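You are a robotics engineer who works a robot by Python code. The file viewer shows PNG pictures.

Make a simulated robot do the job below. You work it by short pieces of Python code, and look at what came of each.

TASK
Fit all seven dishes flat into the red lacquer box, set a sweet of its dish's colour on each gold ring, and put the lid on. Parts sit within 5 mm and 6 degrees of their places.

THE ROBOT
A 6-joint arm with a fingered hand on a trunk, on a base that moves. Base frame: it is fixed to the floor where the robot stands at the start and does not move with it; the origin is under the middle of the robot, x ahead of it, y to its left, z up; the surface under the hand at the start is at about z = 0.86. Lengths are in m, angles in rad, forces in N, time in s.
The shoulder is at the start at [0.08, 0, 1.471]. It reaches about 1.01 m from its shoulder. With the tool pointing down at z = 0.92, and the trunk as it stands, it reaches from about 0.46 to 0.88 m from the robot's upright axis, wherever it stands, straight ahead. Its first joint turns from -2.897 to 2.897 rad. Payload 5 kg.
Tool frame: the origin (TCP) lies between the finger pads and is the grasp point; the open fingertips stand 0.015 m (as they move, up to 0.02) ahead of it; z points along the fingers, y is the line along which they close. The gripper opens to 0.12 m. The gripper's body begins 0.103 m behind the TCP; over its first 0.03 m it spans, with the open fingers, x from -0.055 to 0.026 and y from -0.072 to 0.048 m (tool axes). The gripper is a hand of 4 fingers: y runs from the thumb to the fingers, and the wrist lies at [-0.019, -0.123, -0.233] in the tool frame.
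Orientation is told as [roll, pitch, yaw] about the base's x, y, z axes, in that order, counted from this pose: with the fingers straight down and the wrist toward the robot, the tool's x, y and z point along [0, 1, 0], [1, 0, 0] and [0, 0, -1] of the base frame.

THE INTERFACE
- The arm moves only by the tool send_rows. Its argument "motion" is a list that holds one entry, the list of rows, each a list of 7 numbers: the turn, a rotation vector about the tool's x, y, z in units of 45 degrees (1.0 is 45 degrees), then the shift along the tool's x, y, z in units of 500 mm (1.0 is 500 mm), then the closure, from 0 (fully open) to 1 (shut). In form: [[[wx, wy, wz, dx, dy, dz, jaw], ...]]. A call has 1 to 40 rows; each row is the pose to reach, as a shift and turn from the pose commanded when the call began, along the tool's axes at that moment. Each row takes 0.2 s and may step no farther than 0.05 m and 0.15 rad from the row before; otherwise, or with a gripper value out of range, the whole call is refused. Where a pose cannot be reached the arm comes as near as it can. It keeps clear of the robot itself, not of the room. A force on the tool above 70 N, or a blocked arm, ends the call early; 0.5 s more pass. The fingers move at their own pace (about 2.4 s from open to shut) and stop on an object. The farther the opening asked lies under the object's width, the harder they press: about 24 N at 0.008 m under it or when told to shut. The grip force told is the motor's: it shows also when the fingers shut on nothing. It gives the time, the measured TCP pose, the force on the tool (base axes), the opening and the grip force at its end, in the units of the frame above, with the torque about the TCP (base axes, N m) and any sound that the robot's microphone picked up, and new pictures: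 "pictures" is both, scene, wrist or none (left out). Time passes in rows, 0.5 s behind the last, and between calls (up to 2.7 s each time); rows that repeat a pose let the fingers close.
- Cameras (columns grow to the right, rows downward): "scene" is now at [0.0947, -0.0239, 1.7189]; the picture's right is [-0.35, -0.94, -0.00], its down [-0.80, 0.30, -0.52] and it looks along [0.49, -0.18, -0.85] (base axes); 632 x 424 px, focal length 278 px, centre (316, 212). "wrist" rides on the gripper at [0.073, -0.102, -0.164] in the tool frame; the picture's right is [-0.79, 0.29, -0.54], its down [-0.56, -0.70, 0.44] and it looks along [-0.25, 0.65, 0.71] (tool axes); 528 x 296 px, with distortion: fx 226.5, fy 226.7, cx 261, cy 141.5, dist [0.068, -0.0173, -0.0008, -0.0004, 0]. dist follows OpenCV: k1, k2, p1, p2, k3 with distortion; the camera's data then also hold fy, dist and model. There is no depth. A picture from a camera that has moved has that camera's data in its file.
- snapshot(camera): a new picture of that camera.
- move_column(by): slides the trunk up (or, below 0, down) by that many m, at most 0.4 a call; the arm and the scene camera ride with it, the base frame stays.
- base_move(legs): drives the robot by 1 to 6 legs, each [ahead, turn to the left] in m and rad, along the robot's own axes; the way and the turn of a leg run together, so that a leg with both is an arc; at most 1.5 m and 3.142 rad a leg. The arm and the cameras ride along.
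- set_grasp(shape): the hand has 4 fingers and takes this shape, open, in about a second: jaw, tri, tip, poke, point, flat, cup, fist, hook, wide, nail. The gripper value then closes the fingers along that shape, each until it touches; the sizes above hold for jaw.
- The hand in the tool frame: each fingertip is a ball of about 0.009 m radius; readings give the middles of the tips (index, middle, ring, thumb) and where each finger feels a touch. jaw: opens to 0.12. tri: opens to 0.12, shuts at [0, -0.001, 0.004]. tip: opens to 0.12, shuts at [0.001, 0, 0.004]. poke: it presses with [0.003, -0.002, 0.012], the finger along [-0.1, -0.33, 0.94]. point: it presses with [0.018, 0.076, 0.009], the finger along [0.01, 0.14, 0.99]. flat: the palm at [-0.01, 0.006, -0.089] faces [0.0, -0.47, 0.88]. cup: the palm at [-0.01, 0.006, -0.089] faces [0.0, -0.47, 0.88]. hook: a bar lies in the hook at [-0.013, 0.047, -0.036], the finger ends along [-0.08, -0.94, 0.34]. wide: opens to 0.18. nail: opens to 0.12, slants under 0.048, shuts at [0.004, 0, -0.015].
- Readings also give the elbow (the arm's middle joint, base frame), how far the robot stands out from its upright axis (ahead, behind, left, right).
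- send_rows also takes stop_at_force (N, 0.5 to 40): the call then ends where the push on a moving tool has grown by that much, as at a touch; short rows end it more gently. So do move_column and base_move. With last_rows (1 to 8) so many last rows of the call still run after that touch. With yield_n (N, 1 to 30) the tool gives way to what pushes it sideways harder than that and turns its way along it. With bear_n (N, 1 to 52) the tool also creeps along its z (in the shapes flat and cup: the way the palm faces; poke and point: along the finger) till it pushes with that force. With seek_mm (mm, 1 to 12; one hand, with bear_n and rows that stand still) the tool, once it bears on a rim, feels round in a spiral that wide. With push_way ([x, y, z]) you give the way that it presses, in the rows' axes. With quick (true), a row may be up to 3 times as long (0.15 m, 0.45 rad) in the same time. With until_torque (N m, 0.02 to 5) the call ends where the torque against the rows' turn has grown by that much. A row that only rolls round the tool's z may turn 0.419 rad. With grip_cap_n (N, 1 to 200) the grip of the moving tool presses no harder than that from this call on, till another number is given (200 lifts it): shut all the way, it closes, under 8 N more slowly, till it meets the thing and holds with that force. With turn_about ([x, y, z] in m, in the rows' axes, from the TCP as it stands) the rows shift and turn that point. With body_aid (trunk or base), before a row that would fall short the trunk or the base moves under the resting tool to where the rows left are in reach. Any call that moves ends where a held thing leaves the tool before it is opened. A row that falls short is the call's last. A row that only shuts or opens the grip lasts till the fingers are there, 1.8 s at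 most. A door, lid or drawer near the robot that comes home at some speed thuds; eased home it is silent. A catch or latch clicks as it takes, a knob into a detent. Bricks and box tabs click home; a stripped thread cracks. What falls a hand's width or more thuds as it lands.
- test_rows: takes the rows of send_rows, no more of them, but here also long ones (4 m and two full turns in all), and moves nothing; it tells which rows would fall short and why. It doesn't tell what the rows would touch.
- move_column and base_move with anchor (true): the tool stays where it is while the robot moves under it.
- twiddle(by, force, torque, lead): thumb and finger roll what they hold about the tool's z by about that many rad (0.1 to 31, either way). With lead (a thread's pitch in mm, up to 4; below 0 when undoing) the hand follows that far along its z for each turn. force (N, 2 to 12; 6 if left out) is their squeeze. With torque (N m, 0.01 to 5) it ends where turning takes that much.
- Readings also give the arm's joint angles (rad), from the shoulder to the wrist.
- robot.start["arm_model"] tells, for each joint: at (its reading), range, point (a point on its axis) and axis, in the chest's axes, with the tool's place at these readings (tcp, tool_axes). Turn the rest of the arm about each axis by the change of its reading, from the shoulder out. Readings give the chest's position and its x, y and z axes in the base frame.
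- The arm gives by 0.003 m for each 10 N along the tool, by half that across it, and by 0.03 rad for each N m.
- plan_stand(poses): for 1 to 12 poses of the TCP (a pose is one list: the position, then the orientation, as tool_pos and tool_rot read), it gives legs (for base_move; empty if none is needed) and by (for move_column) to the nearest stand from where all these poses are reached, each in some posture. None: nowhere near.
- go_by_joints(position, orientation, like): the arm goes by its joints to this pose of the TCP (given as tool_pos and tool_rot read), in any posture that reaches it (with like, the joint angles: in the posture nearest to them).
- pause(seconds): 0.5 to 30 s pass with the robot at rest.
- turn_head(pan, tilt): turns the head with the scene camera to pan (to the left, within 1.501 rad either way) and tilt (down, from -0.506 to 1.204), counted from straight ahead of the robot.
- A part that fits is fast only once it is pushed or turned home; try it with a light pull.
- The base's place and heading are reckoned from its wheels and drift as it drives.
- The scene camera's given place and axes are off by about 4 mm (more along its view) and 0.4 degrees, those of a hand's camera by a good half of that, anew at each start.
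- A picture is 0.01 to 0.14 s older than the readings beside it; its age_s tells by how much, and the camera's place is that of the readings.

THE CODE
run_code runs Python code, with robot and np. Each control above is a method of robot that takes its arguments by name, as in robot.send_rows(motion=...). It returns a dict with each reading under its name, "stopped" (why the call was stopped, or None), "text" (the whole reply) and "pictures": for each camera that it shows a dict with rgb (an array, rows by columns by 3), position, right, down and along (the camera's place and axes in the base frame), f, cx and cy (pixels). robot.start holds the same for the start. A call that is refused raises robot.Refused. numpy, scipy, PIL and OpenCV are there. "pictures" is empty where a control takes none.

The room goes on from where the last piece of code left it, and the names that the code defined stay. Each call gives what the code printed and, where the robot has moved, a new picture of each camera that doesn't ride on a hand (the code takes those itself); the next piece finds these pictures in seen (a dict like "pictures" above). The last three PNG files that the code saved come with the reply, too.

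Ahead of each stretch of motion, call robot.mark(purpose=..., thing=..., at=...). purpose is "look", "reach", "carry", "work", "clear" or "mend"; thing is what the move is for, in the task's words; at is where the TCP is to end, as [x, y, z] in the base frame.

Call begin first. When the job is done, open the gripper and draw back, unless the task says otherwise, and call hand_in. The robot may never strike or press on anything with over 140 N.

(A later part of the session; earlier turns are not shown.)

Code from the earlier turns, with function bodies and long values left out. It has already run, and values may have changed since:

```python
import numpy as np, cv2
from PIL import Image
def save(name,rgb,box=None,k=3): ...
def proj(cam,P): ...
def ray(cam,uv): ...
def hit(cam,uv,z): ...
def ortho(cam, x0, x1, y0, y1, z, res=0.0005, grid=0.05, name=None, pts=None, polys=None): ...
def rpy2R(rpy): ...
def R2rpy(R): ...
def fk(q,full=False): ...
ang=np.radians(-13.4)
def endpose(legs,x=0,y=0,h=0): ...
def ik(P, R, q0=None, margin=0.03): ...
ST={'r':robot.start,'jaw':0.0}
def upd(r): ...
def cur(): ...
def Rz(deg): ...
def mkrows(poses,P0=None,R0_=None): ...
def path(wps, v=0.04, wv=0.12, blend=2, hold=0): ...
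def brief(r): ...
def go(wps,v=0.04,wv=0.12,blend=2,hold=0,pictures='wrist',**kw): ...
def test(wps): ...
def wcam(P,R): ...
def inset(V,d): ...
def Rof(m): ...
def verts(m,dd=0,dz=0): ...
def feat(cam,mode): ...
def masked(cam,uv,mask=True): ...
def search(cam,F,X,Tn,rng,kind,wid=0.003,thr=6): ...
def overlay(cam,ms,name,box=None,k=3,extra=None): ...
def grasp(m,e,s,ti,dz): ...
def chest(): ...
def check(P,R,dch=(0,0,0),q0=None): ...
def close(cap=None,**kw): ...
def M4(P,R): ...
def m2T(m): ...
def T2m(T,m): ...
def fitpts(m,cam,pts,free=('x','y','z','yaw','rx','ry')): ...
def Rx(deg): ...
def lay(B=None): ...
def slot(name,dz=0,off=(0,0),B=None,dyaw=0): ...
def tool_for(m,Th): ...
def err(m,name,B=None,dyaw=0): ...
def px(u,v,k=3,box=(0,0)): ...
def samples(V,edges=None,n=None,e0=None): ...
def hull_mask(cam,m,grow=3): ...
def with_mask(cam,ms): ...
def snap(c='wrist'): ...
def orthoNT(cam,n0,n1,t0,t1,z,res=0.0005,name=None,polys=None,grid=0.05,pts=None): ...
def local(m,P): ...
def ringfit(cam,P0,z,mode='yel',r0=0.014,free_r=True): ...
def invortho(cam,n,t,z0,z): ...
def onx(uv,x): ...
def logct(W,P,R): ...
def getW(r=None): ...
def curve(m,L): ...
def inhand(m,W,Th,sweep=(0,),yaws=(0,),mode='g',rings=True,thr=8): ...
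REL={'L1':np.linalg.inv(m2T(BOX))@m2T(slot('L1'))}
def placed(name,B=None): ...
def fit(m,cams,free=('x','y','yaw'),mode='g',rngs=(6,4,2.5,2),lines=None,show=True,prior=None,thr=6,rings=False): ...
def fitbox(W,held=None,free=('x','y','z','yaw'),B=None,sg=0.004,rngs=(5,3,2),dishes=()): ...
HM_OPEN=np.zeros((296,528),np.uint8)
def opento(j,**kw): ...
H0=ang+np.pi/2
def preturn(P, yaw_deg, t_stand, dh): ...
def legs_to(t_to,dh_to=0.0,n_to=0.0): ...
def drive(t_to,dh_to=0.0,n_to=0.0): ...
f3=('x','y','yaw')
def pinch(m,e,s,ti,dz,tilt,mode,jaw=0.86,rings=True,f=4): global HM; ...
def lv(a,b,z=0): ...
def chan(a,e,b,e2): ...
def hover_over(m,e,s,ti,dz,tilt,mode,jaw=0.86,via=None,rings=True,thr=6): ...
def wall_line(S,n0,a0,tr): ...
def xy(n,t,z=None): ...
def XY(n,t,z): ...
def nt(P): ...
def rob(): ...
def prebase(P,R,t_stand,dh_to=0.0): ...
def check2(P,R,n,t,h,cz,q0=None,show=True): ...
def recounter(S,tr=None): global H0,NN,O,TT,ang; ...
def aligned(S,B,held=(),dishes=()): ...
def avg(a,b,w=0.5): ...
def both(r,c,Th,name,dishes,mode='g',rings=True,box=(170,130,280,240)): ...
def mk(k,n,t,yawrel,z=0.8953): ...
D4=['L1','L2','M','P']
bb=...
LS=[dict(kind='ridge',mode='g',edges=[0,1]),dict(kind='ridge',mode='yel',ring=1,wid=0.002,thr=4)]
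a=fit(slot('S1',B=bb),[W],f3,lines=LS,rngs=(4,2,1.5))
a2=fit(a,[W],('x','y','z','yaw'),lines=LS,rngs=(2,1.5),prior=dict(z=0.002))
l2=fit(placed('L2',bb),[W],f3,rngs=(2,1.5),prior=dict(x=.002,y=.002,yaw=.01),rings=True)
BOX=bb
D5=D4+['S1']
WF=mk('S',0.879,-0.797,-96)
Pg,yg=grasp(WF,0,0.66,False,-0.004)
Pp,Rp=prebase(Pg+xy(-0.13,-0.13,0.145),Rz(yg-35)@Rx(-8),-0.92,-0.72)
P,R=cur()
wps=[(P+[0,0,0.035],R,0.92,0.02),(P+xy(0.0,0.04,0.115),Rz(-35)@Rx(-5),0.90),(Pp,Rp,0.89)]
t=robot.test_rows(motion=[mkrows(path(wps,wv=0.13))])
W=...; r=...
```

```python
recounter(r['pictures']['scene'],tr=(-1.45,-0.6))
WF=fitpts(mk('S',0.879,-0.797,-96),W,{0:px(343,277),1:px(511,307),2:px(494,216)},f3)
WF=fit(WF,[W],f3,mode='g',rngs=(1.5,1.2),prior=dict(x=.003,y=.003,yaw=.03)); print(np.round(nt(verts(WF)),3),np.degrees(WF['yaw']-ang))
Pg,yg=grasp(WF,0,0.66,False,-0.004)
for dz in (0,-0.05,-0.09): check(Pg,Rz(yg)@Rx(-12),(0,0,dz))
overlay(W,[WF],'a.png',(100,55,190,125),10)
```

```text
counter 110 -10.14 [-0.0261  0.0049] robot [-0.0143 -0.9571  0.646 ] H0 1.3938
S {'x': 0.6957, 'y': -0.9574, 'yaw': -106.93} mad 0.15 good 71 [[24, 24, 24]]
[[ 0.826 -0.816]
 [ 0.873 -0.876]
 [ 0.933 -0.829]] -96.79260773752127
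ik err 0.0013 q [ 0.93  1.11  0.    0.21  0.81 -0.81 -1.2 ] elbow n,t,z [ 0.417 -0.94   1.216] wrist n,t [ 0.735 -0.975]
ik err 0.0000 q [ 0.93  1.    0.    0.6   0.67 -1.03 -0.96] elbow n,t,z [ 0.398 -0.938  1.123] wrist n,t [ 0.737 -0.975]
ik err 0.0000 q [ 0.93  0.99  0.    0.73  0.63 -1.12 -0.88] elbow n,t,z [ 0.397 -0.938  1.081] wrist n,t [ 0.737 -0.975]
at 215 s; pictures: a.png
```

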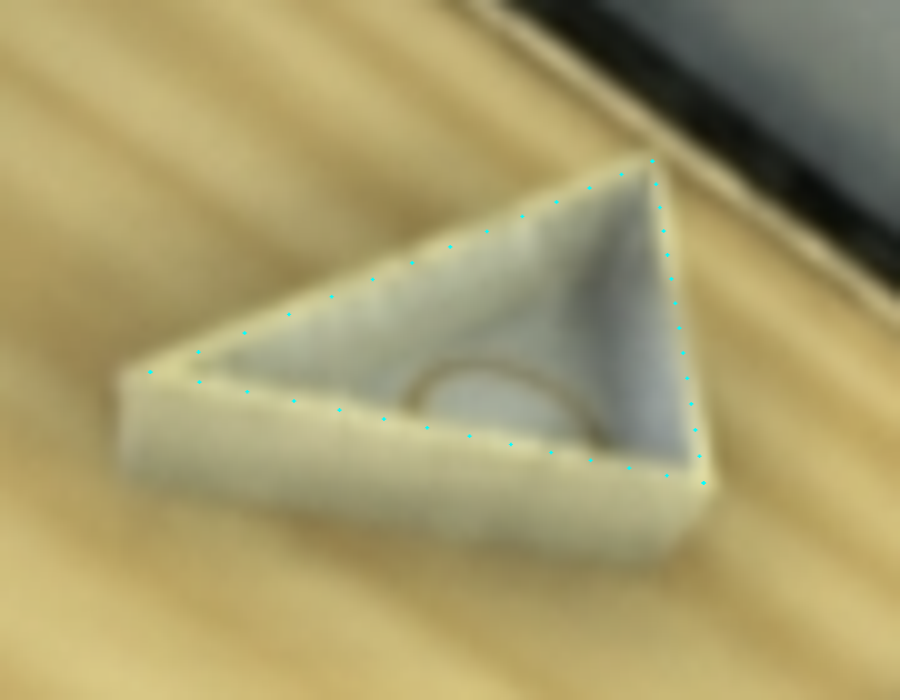

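```python
robot.mark(purpose='reach',thing='far white dish',at=list(map(float,Pg)))
r=upd(robot.move_column(by=-0.06)); brief(r)
a,W=hover_over(WF,0,0.66,False,-0.004,-12,'g',jaw=0.89,via=xy(-0.025,-0.025,0.06),rings='yel'); overlay(W,[a],'a.png',(180,110,340,250),7)
```

```text
t 216.4 stop: None pos [ 0.4913 -1.1199  0.9766] rot [-0.1 -8.4 -7.7] F [-0.1, -0.5, -0.6] T [-0.01, -0.02, -0.03] w 0.0131 gf 0.1
ik err 0.0000 q [ 0.93  0.99  0.    0.65  0.65 -1.05 -0.93] elbow n,t,z [ 0.397 -0.938  1.11 ] wrist n,t [ 0.737 -0.975]
t 218.8 stop: None pos [ 0.6655 -0.9882  0.9211] rot [  0.1 -11.9  28.1] F [0.9, -0.1, 0.2] T [0.0, 0.0, -0.07] w 0.0131 gf 0.0
   | joints allow a turn about the tool's z of: [1.92, -0.175]
S {'x': 0.6944, 'y': -0.9587, 'z': 0.8955, 'yaw': -107.54} mad 0.20 good 25 [[13, 0, 10], [4]]
at 219 s; pictures: scene, a.png
```

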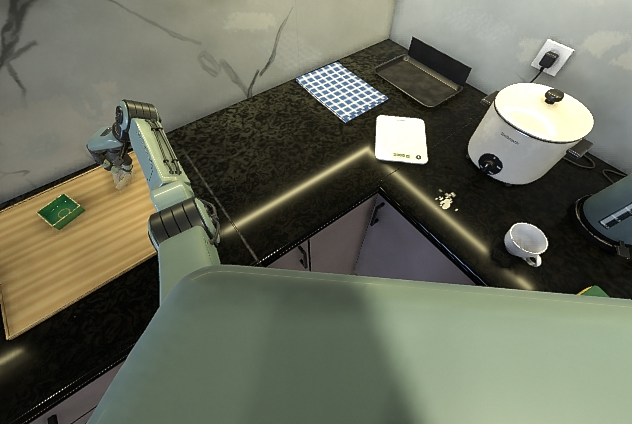

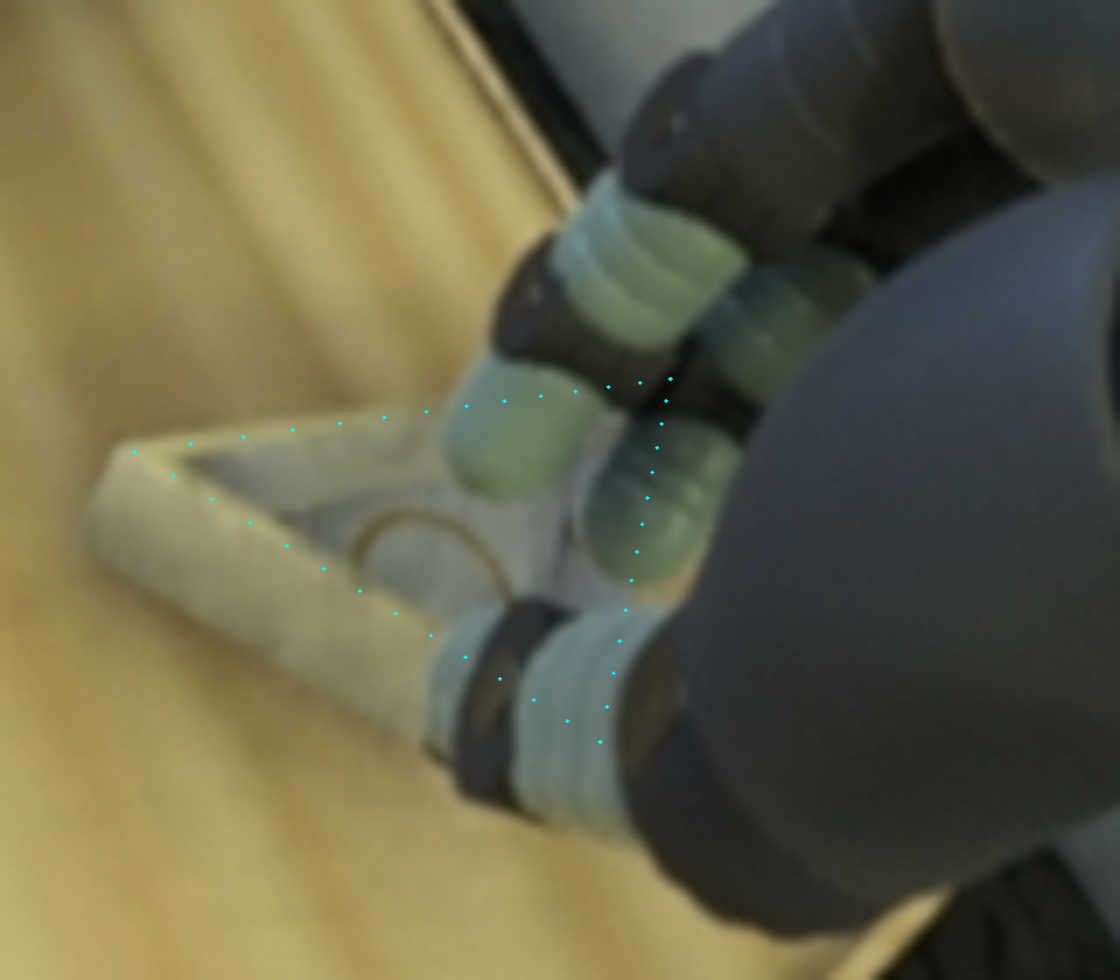

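```python
W=getW(); overlay(W,[a],'w.png',k=2)
S=snap('scene'); save('s.png',S['rgb'],None,2) if 0 else Image.fromarray(S['rgb']).resize((1264,848),Image.BICUBIC).save('s.png')
```

```text
at 219 s; pictures: w.png, s.png
```

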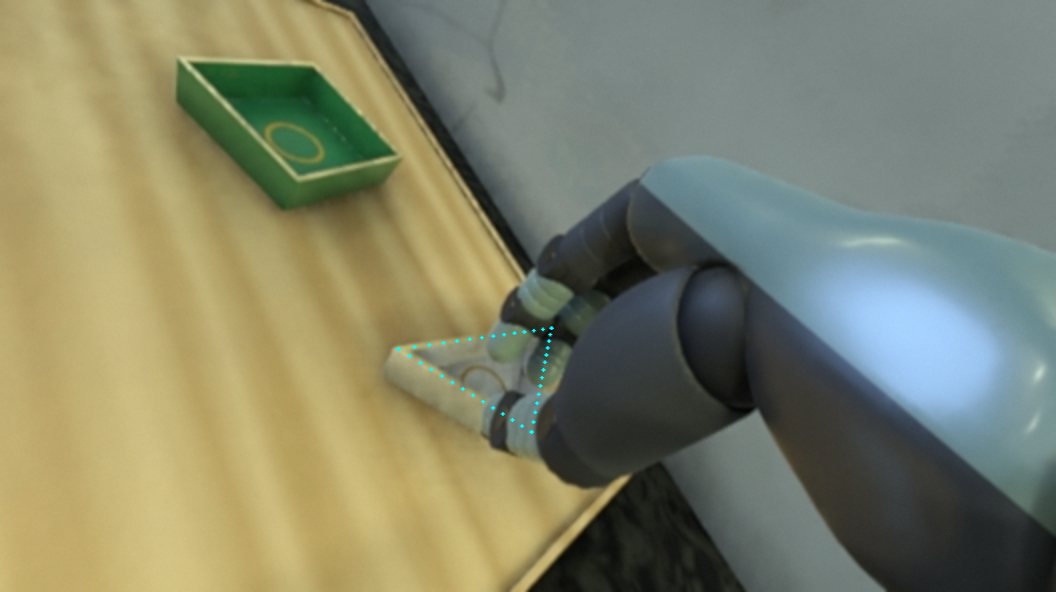

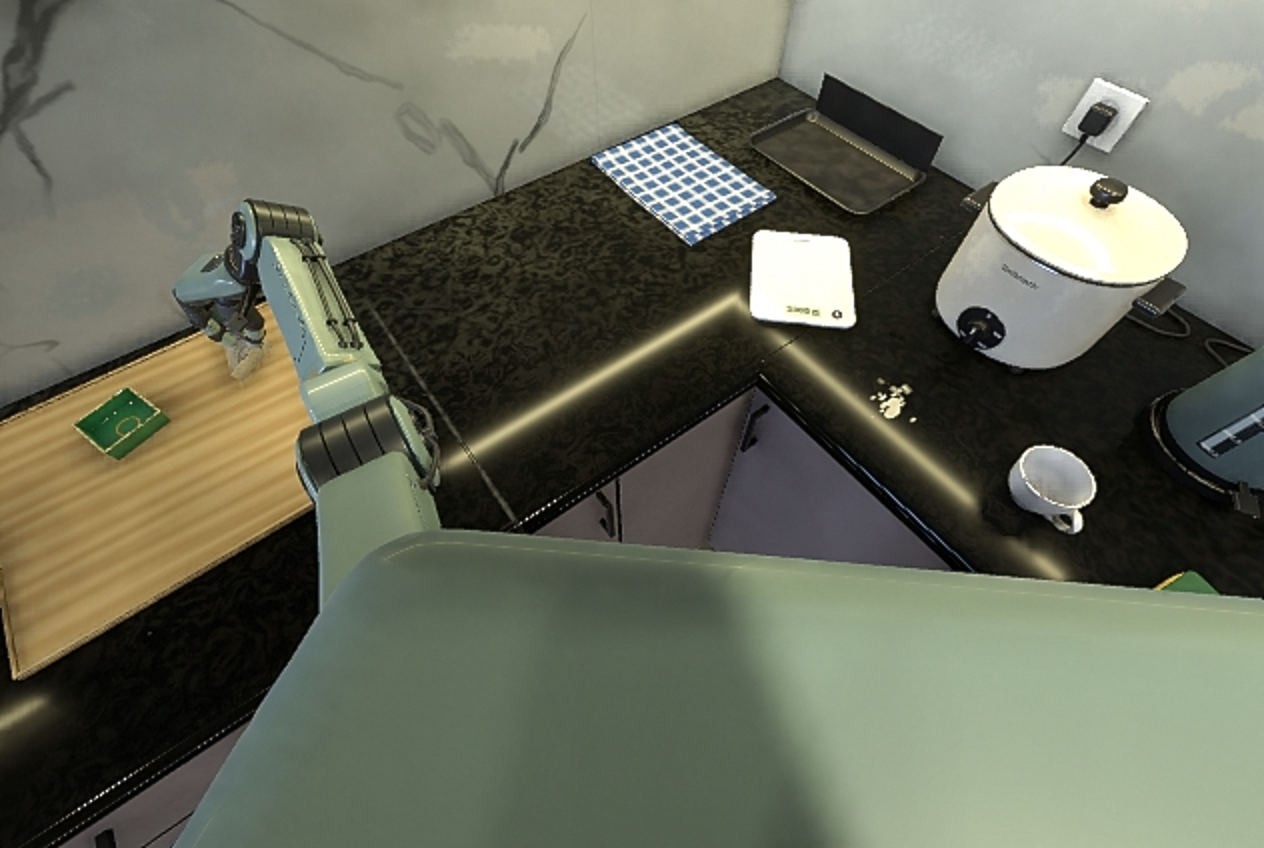

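```python
WF={k:v for k,v in a.items() if k[0]!='_'}
Pg,yg=grasp(WF,0,0.66,False,-0.004); print(Pg,yg,cur()[0])
robot.mark(purpose='reach',thing='second white dish',at=[float(v) for v in Pg])
c,Th,W=pinch(WF,0,0.66,False,-0.004,-12,'g',jaw=0.89,rings='yel')
overlay(W,[c],'w.png',(150,110,350,260),5)
```

```text
[ 0.66544475 -0.9894862   0.89146569] 27.463711184305392 [ 0.6655 -0.9882  0.9211]
t 220.3 stop: None pos [ 0.6675 -0.99    0.8924] rot [  0.1 -11.9  27.6] F [-0.3, 0.7, -0.1] T [0.0, -0.02, -0.02] w 0.0131 gf 0.0
   | joints allow a turn about the tool's z of: [1.745, -0.175]
S {'x': 0.6959, 'y': -0.9584, 'z': 0.8957, 'yaw': -107.28} mad 0.10 good 16 [[8, 0, 8], [0]]
t 221.4 stop: None pos [ 0.6673 -0.9901  0.8921] rot [  0.1 -11.9  27.6] F [0.7, -0.4, 0.0] T [0.0, 0.01, -0.01] w 0.0009 gf 24.0
   | mean force: [0.13, 0.01, 0.5]
   | touch: [[0.0108, 0.001, 0.004], [-0.0115, 0.0006, 0.0032], -, [0.0003, -0.0025, 0.0043]]
   | joints allow a turn about the tool's z of: [1.745, -0.175]
[[0.011, 0.0078, 0.0037], [-0.0116, 0.0084, 0.0042], [-0.0323, -0.0082, -0.0684], [0.0002, -0.0095, 0.0032]]
S {'x': 0.6945, 'y': -0.9596, 'z': 0.8941, 'yaw': -106.53, 'rx': 1.37, 'ry': -0.94} mad 0.16 good 15 [[8, 0, 7], [0]]
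 rim z [0.8928 0.895  0.8954] swing 11.5
at 221 s; pictures: scene, w.png
```

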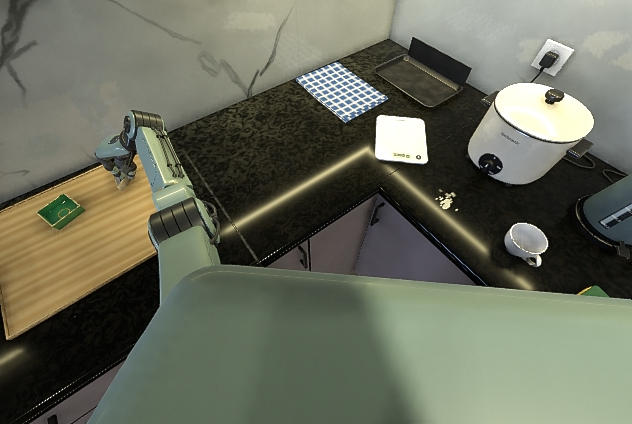

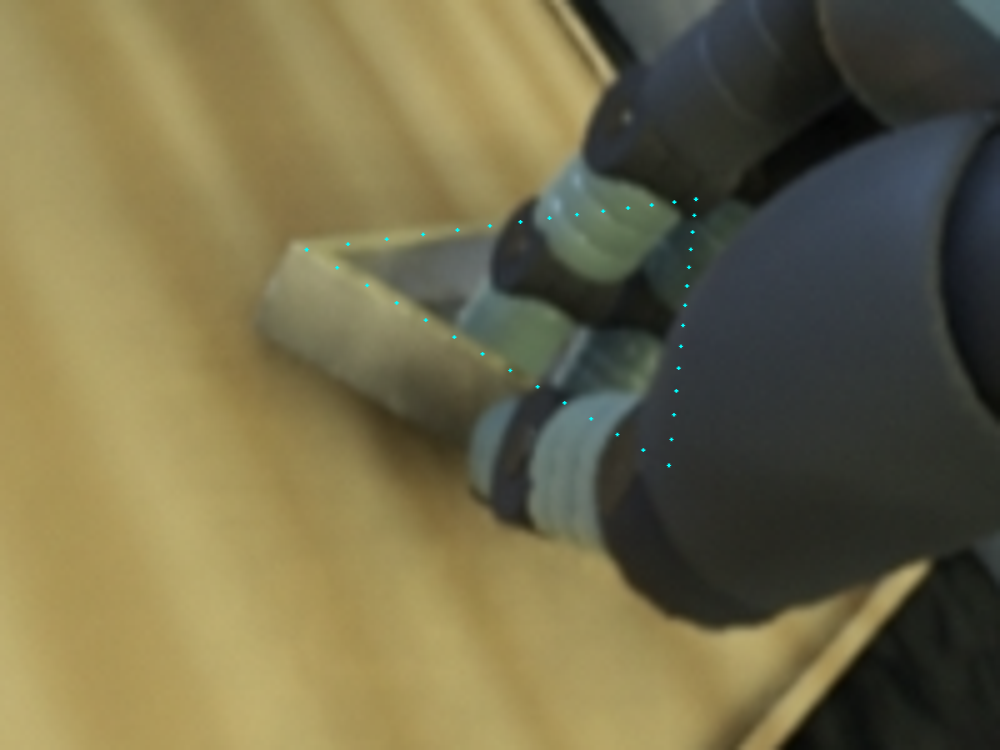

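```python
print('BOX nt',nt([BOX['x'],BOX['y']]),np.degrees(BOX['yaw']-ang))
B0=dict(BOX); p=XY(0.60,0.385,0); B0.update(x=p[0],y=p[1],yaw=ang+np.radians(-10))
Pp,Rp=tool_for(slot('S2',B=B0),Th); print(Pp,nt(Pp),np.degrees(R2rpy(Rp)),'yaw rel',np.degrees(R2rpy(Rp)[2]-ang))
print('q now',ST['r']['joint angles'] if 'joint angles' in ST['r'] else [k for k in ST['r']])
for cz in (1.30,1.38,1.47):
  for t in (0.1,0.2,0.3,0.4,0.5):
    print(cz,t,end=' '); check2(Pp,Rp,0,t,H0,cz); print('        ',end=''); check2(Pp+[0,0,0.1],Rp,0,t,H0,cz)
```

```text
BOX nt [0.62439677 0.37806372] -10.709937787611752
[0.65995855 0.28666953 0.89468582] [0.62575434 0.39818018] [  1.71796911 -11.52414371 -66.40043759] yaw rel -56.26186396463712
q now [0.934, 0.986, 0.0, 0.656, 0.646, -1.056, -0.92]
1.3 0.1   err 0.0000 q [ 0.98  0.68  0.    1.27 -0.88 -1.8   1.3 ] elbow [0.24 0.34 1.01]
          err 0.0000 q [ 0.98  0.78  0.    1.39 -0.93 -1.93  1.12] elbow [0.26 0.35 1.04]
1.3 0.2   err 0.0000 q [ 1.13  0.55  0.    1.5  -0.85 -1.76  1.13] elbow [0.22 0.39 0.97]
          err 0.0000 q [ 1.13  0.67  0.    1.61 -0.9  -1.91  0.95] elbow [0.26 0.4  1.01]
1.3 0.3   err 0.0000 q [ 1.3   0.47  0.    1.64 -0.79 -1.69  0.98] elbow [0.21 0.44 0.96]
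          err 0.0000 q [ 1.3   0.6   0.    1.75 -0.83 -1.86  0.81] elbow [0.25 0.45 0.99]
1.3 0.4   err 0.0000 q [ 1.49  0.43  0.    1.71 -0.7  -1.6   0.85] elbow [0.21 0.5  0.95]
          err 0.0000 q [ 1.49  0.57  0.    1.82 -0.72 -1.79  0.69] elbow [0.25 0.5  0.98]
1.3 0.5   err 0.0000 q [ 1.68  0.44  0.    1.7  -0.59 -1.5   0.72] elbow [0.21 0.56 0.95]
          err 0.0000 q [ 1.68  0.57  0.    1.81 -0.6  -1.71  0.58] elbow [0.25 0.55 0.98]
1.38 0.1   err 0.0000 q [ 0.98  0.64  0.    1.11 -0.85 -1.66  1.46] elbow [0.23 0.33 1.08]
          err 0.0000 q [ 0.98  0.69  0.    1.3  -0.89 -1.83  1.26] elbow [0.24 0.34 1.09]
1.38 0.2   err 0.0000 q [ 1.13  0.5   0.    1.35 -0.83 -1.63  1.28] elbow [0.21 0.38 1.04]
          err 0.0000 q [ 1.13  0.57  0.    1.53 -0.86 -1.79  1.09] elbow [0.23 0.39 1.06]
1.38 0.3   err 0.0000 q [ 1.3   0.41  0.    1.5  -0.78 -1.55  1.13] elbow [0.19 0.43 1.02]
          err 0.0000 q [ 1.3   0.49  0.    1.67 -0.79 -1.73  0.95] elbow [0.22 0.44 1.04]
1.38 0.4   err 0.0000 q [ 1.49  0.37  0.    1.57 -0.71 -1.45  0.98] elbow [0.18 0.49 1.01]
          err 0.0000 q [ 1.49  0.46  0.    1.74 -0.7  -1.64  0.82] elbow [0.21 0.5  1.03]
1.38 0.5   err 0.0000 q [ 1.68  0.37  0.    1.56 -0.61 -1.33  0.84] elbow [0.18 0.56 1.01]
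          err 0.0000 q [ 1.68  0.46  0.    1.73 -0.59 -1.55  0.69] elbow [0.21 0.56 1.03]
1.47 0.1   err 0.0000 q [ 0.98  0.67  0.    0.79 -0.85 -1.47  1.67] elbow [0.23 0.34 1.17]
          err 0.0000 q [ 0.98  0.64  0.    1.13 -0.85 -1.68  1.44] elbow [0.23 0.33 1.17]
1.47 0.2   err 0.0000 q [ 1.13  0.49  0.    1.11 -0.84 -1.45  1.47] elbow [0.2  0.38 1.13]
          err 0.0000 q [ 1.13  0.5   0.    1.37 -0.83 -1.64  1.26] elbow [0.21 0.38 1.13]
1.47 0.3   err 0.0000 q [ 1.3   0.39  0.    1.27 -0.8  -1.37  1.31] elbow [0.18 0.43 1.11]
          err 0.0000 q [ 1.3   0.41  0.    1.52 -0.78 -1.57  1.11] elbow [0.19 0.43 1.11]
1.47 0.4   err 0.0000 q [ 1.49  0.34  0.    1.35 -0.74 -1.26  1.15] elbow [0.17 0.49 1.1 ]
          err 0.0000 q [ 1.49  0.37  0.    1.59 -0.7  -1.47  0.97] elbow [0.18 0.5  1.1 ]
1.47 0.5   err 0.0000 q [ 1.68  0.34  0.    1.34 -0.66 -1.13  1.  ] elbow [0.17 0.56 1.1 ]
          err 0.0000 q [ 1.68  0.38  0.    1.58 -0.61 -1.35  0.82] elbow [0.18 0.56 1.11]
at 221 s; pictures: none, as the robot has not moved
```

```python
P,R=cur()
Rc=Rz(np.degrees(ang)-44)@Rx(-10); Pc=XY(0.635,0.385,1.03)
Pb,Rb=prebase(Pc,Rc,0.14); print(Pb,nt(Pb),np.degrees(R2rpy(Rb)))
wps=[(P+[0,0,0.035],R,None,0.02),(P+xy(-0.04,-0.03,0.10),Rz(20)@Rx(-10),None,0.04),(Pb,Rb,None,0.045)]
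ps=path(wps,0.045,0.14); print(len(ps))
q=None
for p_,R_,j in ps[::3]+[ps[-1]]: q=check(p_,R_,q0=q)
```

```text
[ 0.36955957 -1.29377893  1.03      ] [ 0.61809551 -1.2087082 ] [  0.         -10.         -96.92963066]
21
ik err 0.0000 q [ 0.93  0.99  0.    0.67  0.64 -1.07 -0.91] elbow n,t,z [ 0.397 -0.939  1.109] wrist n,t [ 0.737 -0.976]
ik err 0.0000 q [ 0.95  0.91  0.    1.03  0.52 -1.28 -0.68] elbow n,t,z [ 0.381 -0.941  1.082] wrist n,t [ 0.709 -0.981]
ik err 0.0000 q [ 0.97  0.77  0.    1.44  0.29 -1.43 -0.32] elbow n,t,z [ 0.345 -0.946  1.035] wrist n,t [ 0.638 -0.99 ]
ik err 0.0000 q [ 0.98  0.67  0.    1.66 -0.   -1.51  0.  ] elbow n,t,z [ 0.318 -0.945  1.007] wrist n,t [ 0.588 -0.989]
ik err 0.0000 q [ 0.99  0.64  0.    1.75 -0.29 -1.61  0.27] elbow n,t,z [ 0.308 -0.946  0.998] wrist n,t [ 0.564 -0.989]
ik err 0.0000 q [ 1.01  0.66  0.    1.75 -0.55 -1.73  0.5 ] elbow n,t,z [ 0.312 -0.952  1.002] wrist n,t [ 0.564 -1.001]
ik err 0.0000 q [ 1.06  0.71  0.    1.66 -0.76 -1.85  0.72] elbow n,t,z [ 0.325 -0.97   1.019] wrist n,t [ 0.582 -1.033]
ik err 0.0000 q [ 1.09  0.74  0.    1.61 -0.82 -1.89  0.79] elbow n,t,z [ 0.33  -0.979  1.027] wrist n,t [ 0.59  -1.049]
at 221 s; pictures: none, as the robot has not moved
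```

```python
robot.mark(purpose='carry',thing='second white dish',at=[float(v) for v in Pp])
r=go(wps,v=0.045,wv=0.14)
W=getW(r); c2=T2m(M4(*cur())@Th,c)
c2,Th2=inhand(c2,W,Th,mode='yel',rings=False)
overlay(W,[c2],'w.png',(150,110,350,260),5)
```

```text
t 226.1 stop: None pos [ 0.369  -1.2924  1.0288] rot [  0.2  -9.5 -97.3] F [0.3, 0.4, -0.7] T [0.02, -0.02, 0.01] w 0.0008 gf 23.9
   | touch: [[0.0095, 0.0018, 0.0026], [-0.0129, 0.0017, 0.0032], -, [-0.0003, -0.0025, 0.0043]]
   | joints allow a turn about the tool's z of: [0.175, -2.269]
S {'x': 0.3763, 'y': -1.3319, 'z': 1.0296, 'yaw': 127.92, 'rx': -1.79, 'ry': -3.49} mad 0.02 good 14 [[7, 0, 7]]
 rim z [1.0314 1.033  1.028 ] swing 13.2
at 226 s; pictures: scene, w.png
```

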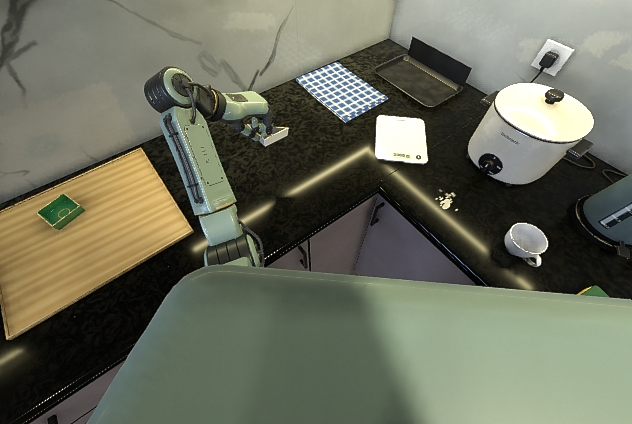

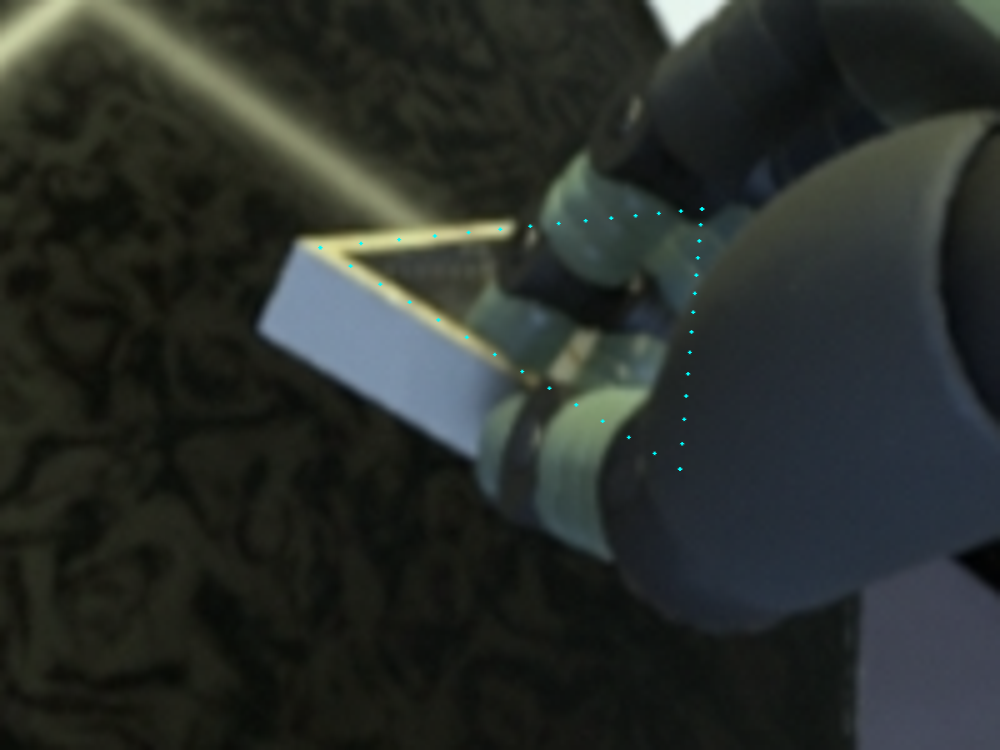

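```python
S=seen['scene']
uv=proj(S,cur()[0]); print(uv)
bx=(int(uv[0])-40,int(uv[1])-35,int(uv[0])+50,int(uv[1])+35)
overlay(S,[c2,verts(c2,0.0005,-0.024)],'s.png',bx,10)
overlay(W,[c2,verts(c2,0.0005,-0.024)],'w.png',(180,130,310,230),8)
```

```text
[256.88638725 135.97603686]
at 226 s; pictures: s.png, w.png
```

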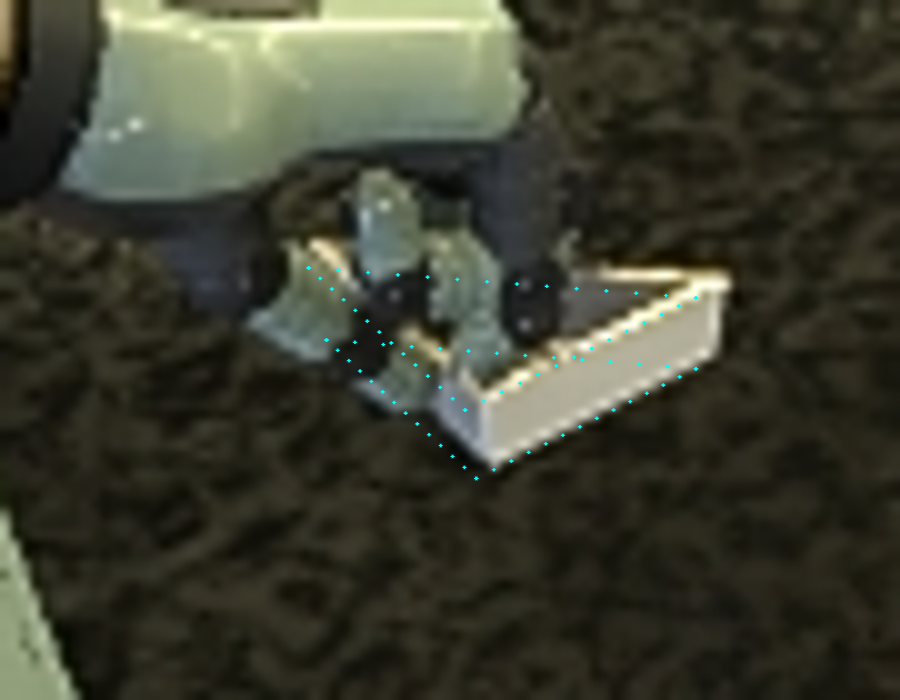

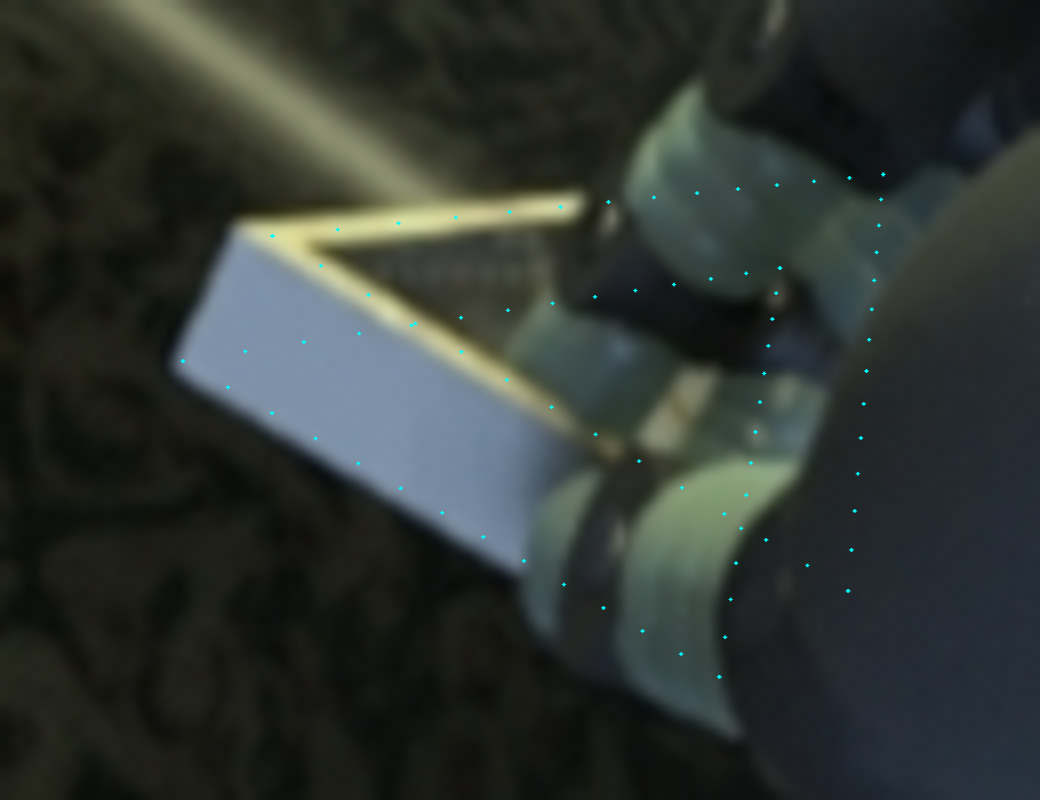

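```python
Th=Th2
robot.mark(purpose='carry',thing='second white dish',at=[float(v) for v in Pc])
r=drive(0.14)
S=r['pictures']['scene']; recounter(S)
W=getW(); c=T2m(M4(*cur())@Th,c2); c,Th=inhand(c,W,Th,mode='yel',rings=False)
overlay(W,[c,verts(BOX,BOX['w'])]+[placed(n) for n in D5],'w.png',None,2)
print(nt(cur()[0]))
```

```text
t 234.4 stop: None pos [0.675  0.2778 1.0285] rot [  0.1 -10.3 -55.7] F [-0.1, 0.0, -1.3] T [0.01, -0.01, -0.01] w 0.0 gf 24.1
   | touch: [[0.0119, 0.0004, 0.0034], [-0.0101, 0.0017, 0.0039], -, [0.0008, -0.0011, 0.004]]
robot n,t,h [-1.300e-03  1.577e-01  1.365e+00]
counter 102 -9.6 [-0.026   0.0048] robot [1.000e-04 1.577e-01 1.365e+00] H0 1.4032
S {'x': 0.71, 'y': 0.2548, 'z': 1.0296, 'yaw': 172.75, 'rx': 1.71, 'ry': -2.14} mad 0.06 good 16 [[8, 0, 8]]
 rim z [1.0281 1.0318 1.0313] swing 10.5
[0.64569245 0.38604826]
at 234 s; pictures: scene, w.png
```

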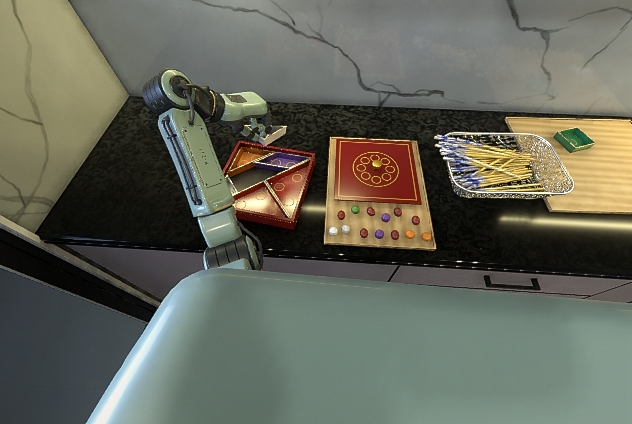

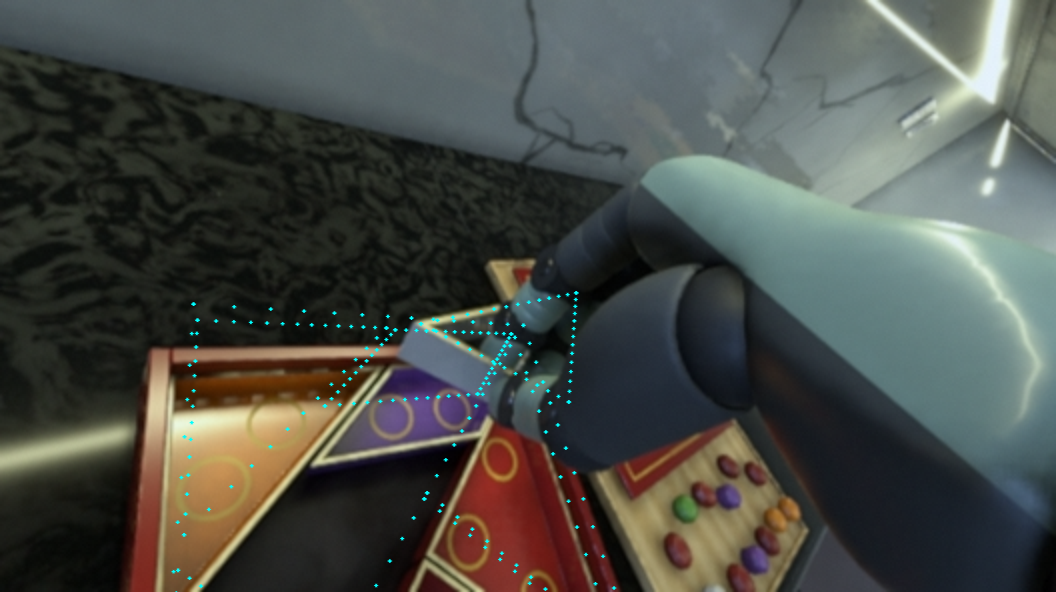

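```python
best=None
for dt in (0.385,0.40,0.415,0.43):
    for dn in (0.59,0.60,0.61):
        p=XY(dn,dt,0); B0=dict(BOX,x=p[0],y=p[1],yaw=ang+np.radians(-10))
        import io,contextlib
        with contextlib.redirect_stdout(io.StringIO()):
            bb=fitbox(W,[c],B=B0,dishes=D5,rngs=(10,7,4,2),sg=0.015)
        if best is None or bb['_n']>best['_n']: best=bb
bb=fitbox(W,[c],B=best,dishes=D5); print(nt([bb['x'],bb['y']]),np.degrees(bb['yaw']-ang))
overlay(W,[c,verts(bb,bb['w'])]+[placed(n,bb) for n in D5],'w.png',(40,120,340,296),4)
save('s.png',S['rgb'],(205,110,455,260),5)
```

```text
B {'x': 0.6274, 'y': 0.2818, 'z': 0.9061, 'yaw': -19.43} mad 0.29 good 182 [[17, 30, 24, 0], [18, 29, 20, 0], [14, 4, 9], [3, 1, 0], [16, 3, 22], [24, 3, 2, 24], [0, 0, 0]]
[0.59812425 0.38202656] -9.828221696195698
at 234 s; pictures: w.png, s.png
```

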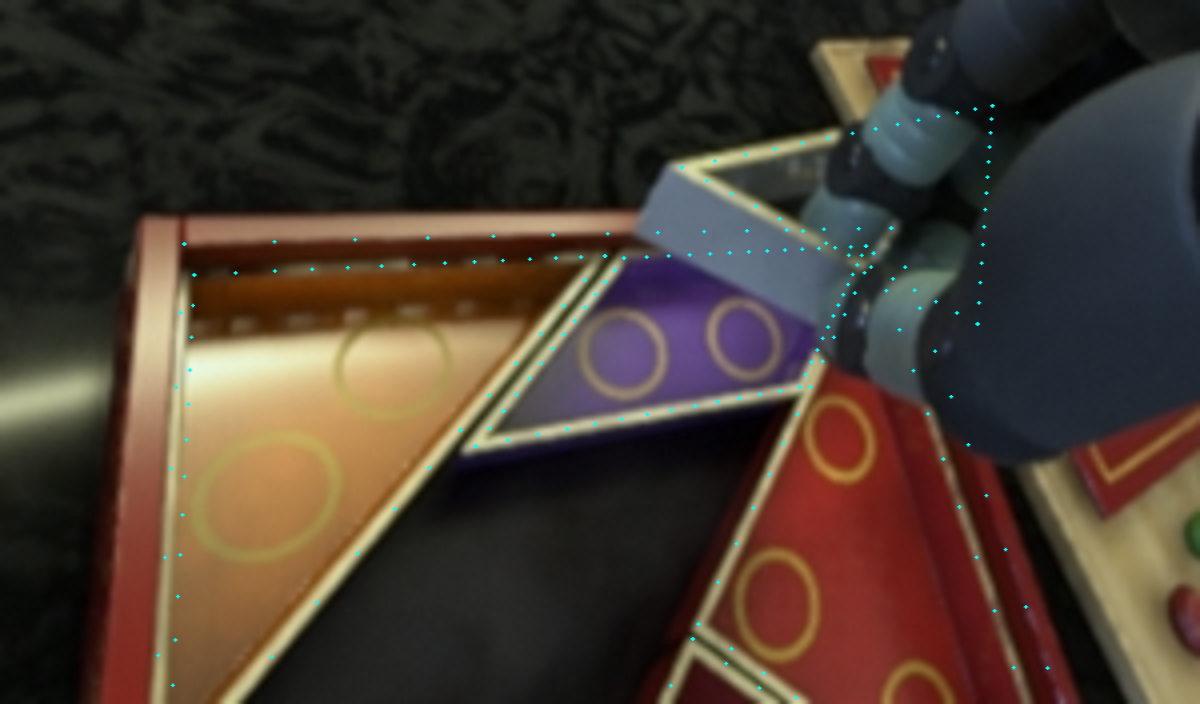

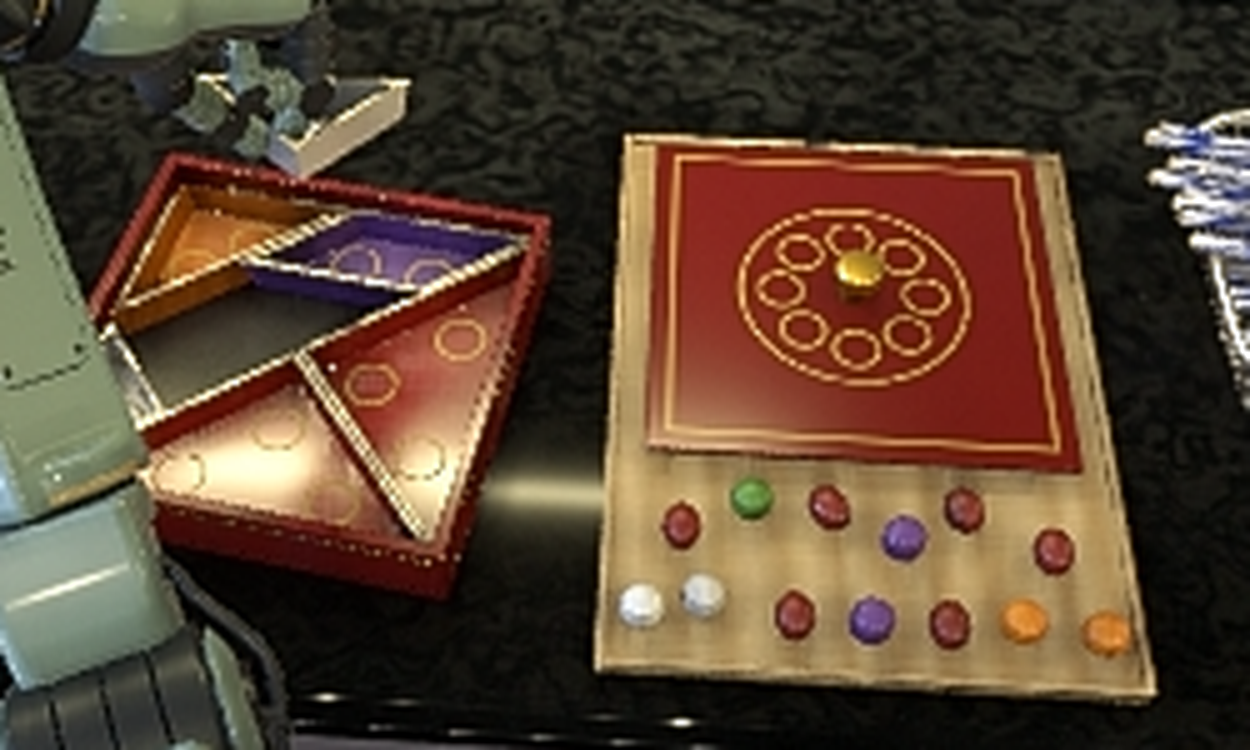

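```python
BOX={k:v for k,v in bb.items() if k[0]!='_'}; BOX['z']=0.9075
Ph,Rh=tool_for(slot('S2',dz=0.036,off=(0.003,0.004)),Th); print(Ph,np.degrees(R2rpy(Rh))); check(Ph,Rh)
robot.mark(purpose='carry',thing='second white dish',at=[float(v) for v in tool_for(slot('S2'),Th)[0]])
r=go([(Ph+[0,0,0.03],Rh,None,0.03),(Ph,Rh,None,0.018)],hold=1,stop_at_force=None) if 0 else go([(Ph+[0,0,0.03],Rh,None,0.03),(Ph,Rh,None,0.018)],hold=1)
W=getW(r); c=T2m(M4(*cur())@Th,c); c,Th=inhand(c,W,Th,mode='yel',rings=False)
bb=fitbox(W,[c],dishes=D5); err(c,'S2',bb)
overlay(W,[c,verts(bb,bb['w'])]+[placed(n,bb) for n in D5],'w.png',(40,80,340,296),4)
```

```text
[0.6519791  0.29587014 0.93000551] [  2.89805693 -10.44312063 -68.46544045]
ik err 0.0000 q [ 1.02  0.62  0.    1.5  -0.88 -1.87  1.17] elbow n,t,z [0.239 0.371 0.992] wrist n,t [0.509 0.523]
t 236.1 stop: None pos [0.6527 0.2959 0.9302] rot [  2.8 -10.3 -68.6] F [-0.9, 0.2, -0.8] T [-0.01, 0.03, 0.01] w 0.0 gf 24.1
   | touch: [[0.0094, 0.0017, 0.0037], [-0.0126, 0.003, 0.0034], -, [-0.0014, -0.0017, 0.0041]]
   | joints allow a turn about the tool's z of: [0.175, -2.793]
S {'x': 0.6784, 'y': 0.2654, 'z': 0.9318, 'yaw': 157.19, 'rx': -3.03, 'ry': -1.6} mad 0.07 good 14 [[7, 0, 7]]
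 rim z [0.9347 0.9334 0.929 ] swing 13.6
B {'x': 0.6279, 'y': 0.2834, 'z': 0.907, 'yaw': -19.57} mad 0.44 good 205 [[14, 59, 30, 6], [16, 55, 23, 9], [0, 16, 6], [17, 9, 3], [23, 18, 24], [0, 0, 20, 24], [0, 0, 0]]
  S2 corner errors mm (layout X,Y,z) [[-0.1, 3.3, 39.2], [3.1, 6.4, 37.9], [0.2, 9.6, 33.5]] yaw -3.2
at 236 s; pictures: scene, w.png
```

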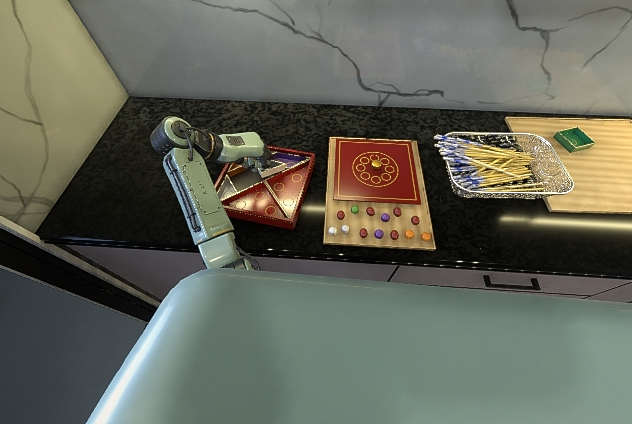

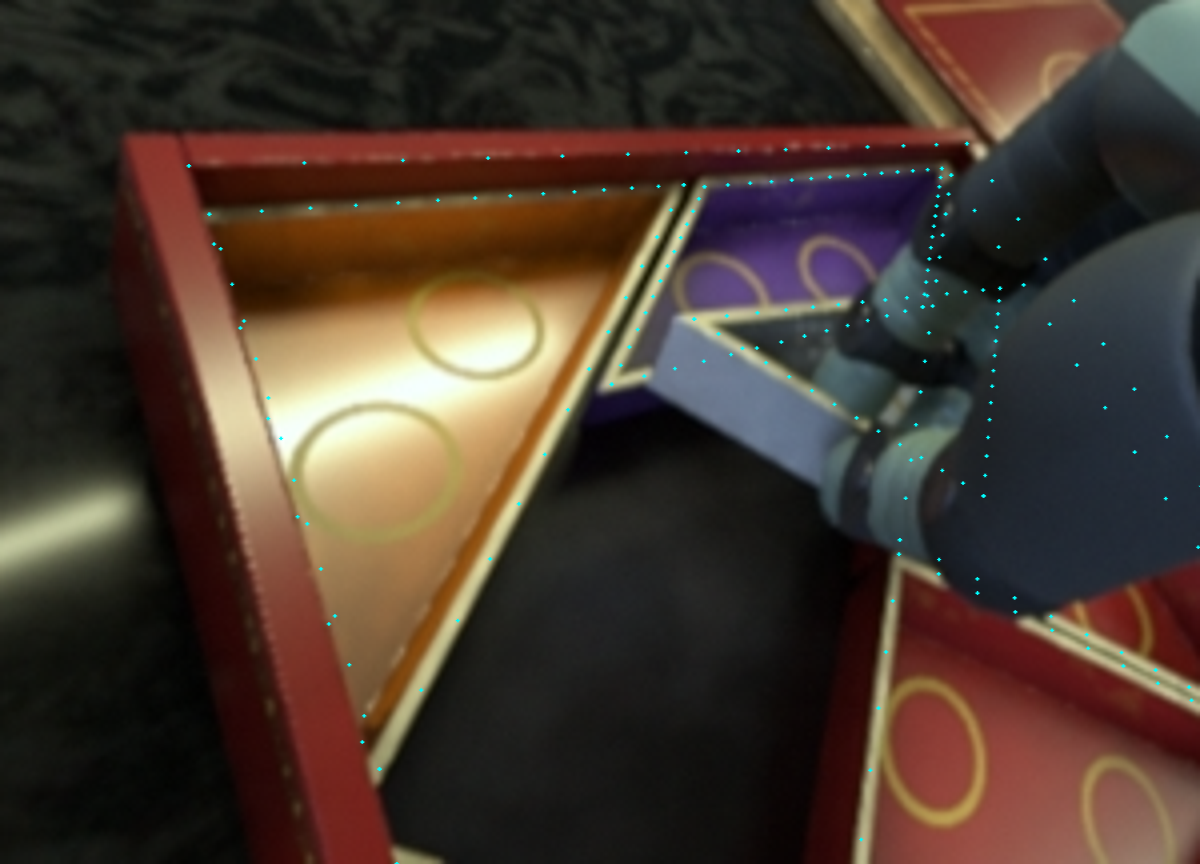

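```python
S2=seen['scene']; BOX.update({k:bb[k] for k in ('x','y','z','yaw')})
print(ST['r']['fingertips'])
SA=aligned(S2,BOX,[c],D5)
uv=proj(S2,cur()[0]).astype(int); bx=(uv[0]-45,uv[1]-35,uv[0]+55,uv[1]+45)
overlay(SA,[c,verts(c,0.0005,-0.024)],'s.png',bx,10)
save('s2.png',S2['rgb'],bx,10)
overlay(W,[c,verts(c,0.0005,-0.024)],'w.png',(180,130,310,230),8)
print('Th',np.round(Th,3)); print('verts in tool',np.round((verts(c)-cur()[0])@cur()[1]*1000,1))
```

```text
[[0.0107, 0.0065, 0.005], [-0.0132, 0.0087, 0.0034], [-0.0333, -0.0048, -0.0778], [-0.0013, -0.008, 0.0025]]
B {'x': 0.6333, 'y': 0.2797, 'yaw': -19.42} mad 0.29 good 271 [[59, 43, 30, 38], [12, 12, 8], [18, 22, 13], [1, 8, 8], [0, 24, 20, 5], [1, 24, 17]]
Th [[-0.708 -0.705  0.03   0.012]
 [-0.681  0.694  0.235  0.037]
 [-0.186  0.146 -0.972  0.006]
 [ 0.     0.     0.     1.   ]]
verts in tool [[ 48.8  -1.7  -2.5]
 [-27.5  -1.   -4.7]
 [-27.4  73.2  13.2]]
at 236 s; pictures: s.png, s2.png, w.png
```

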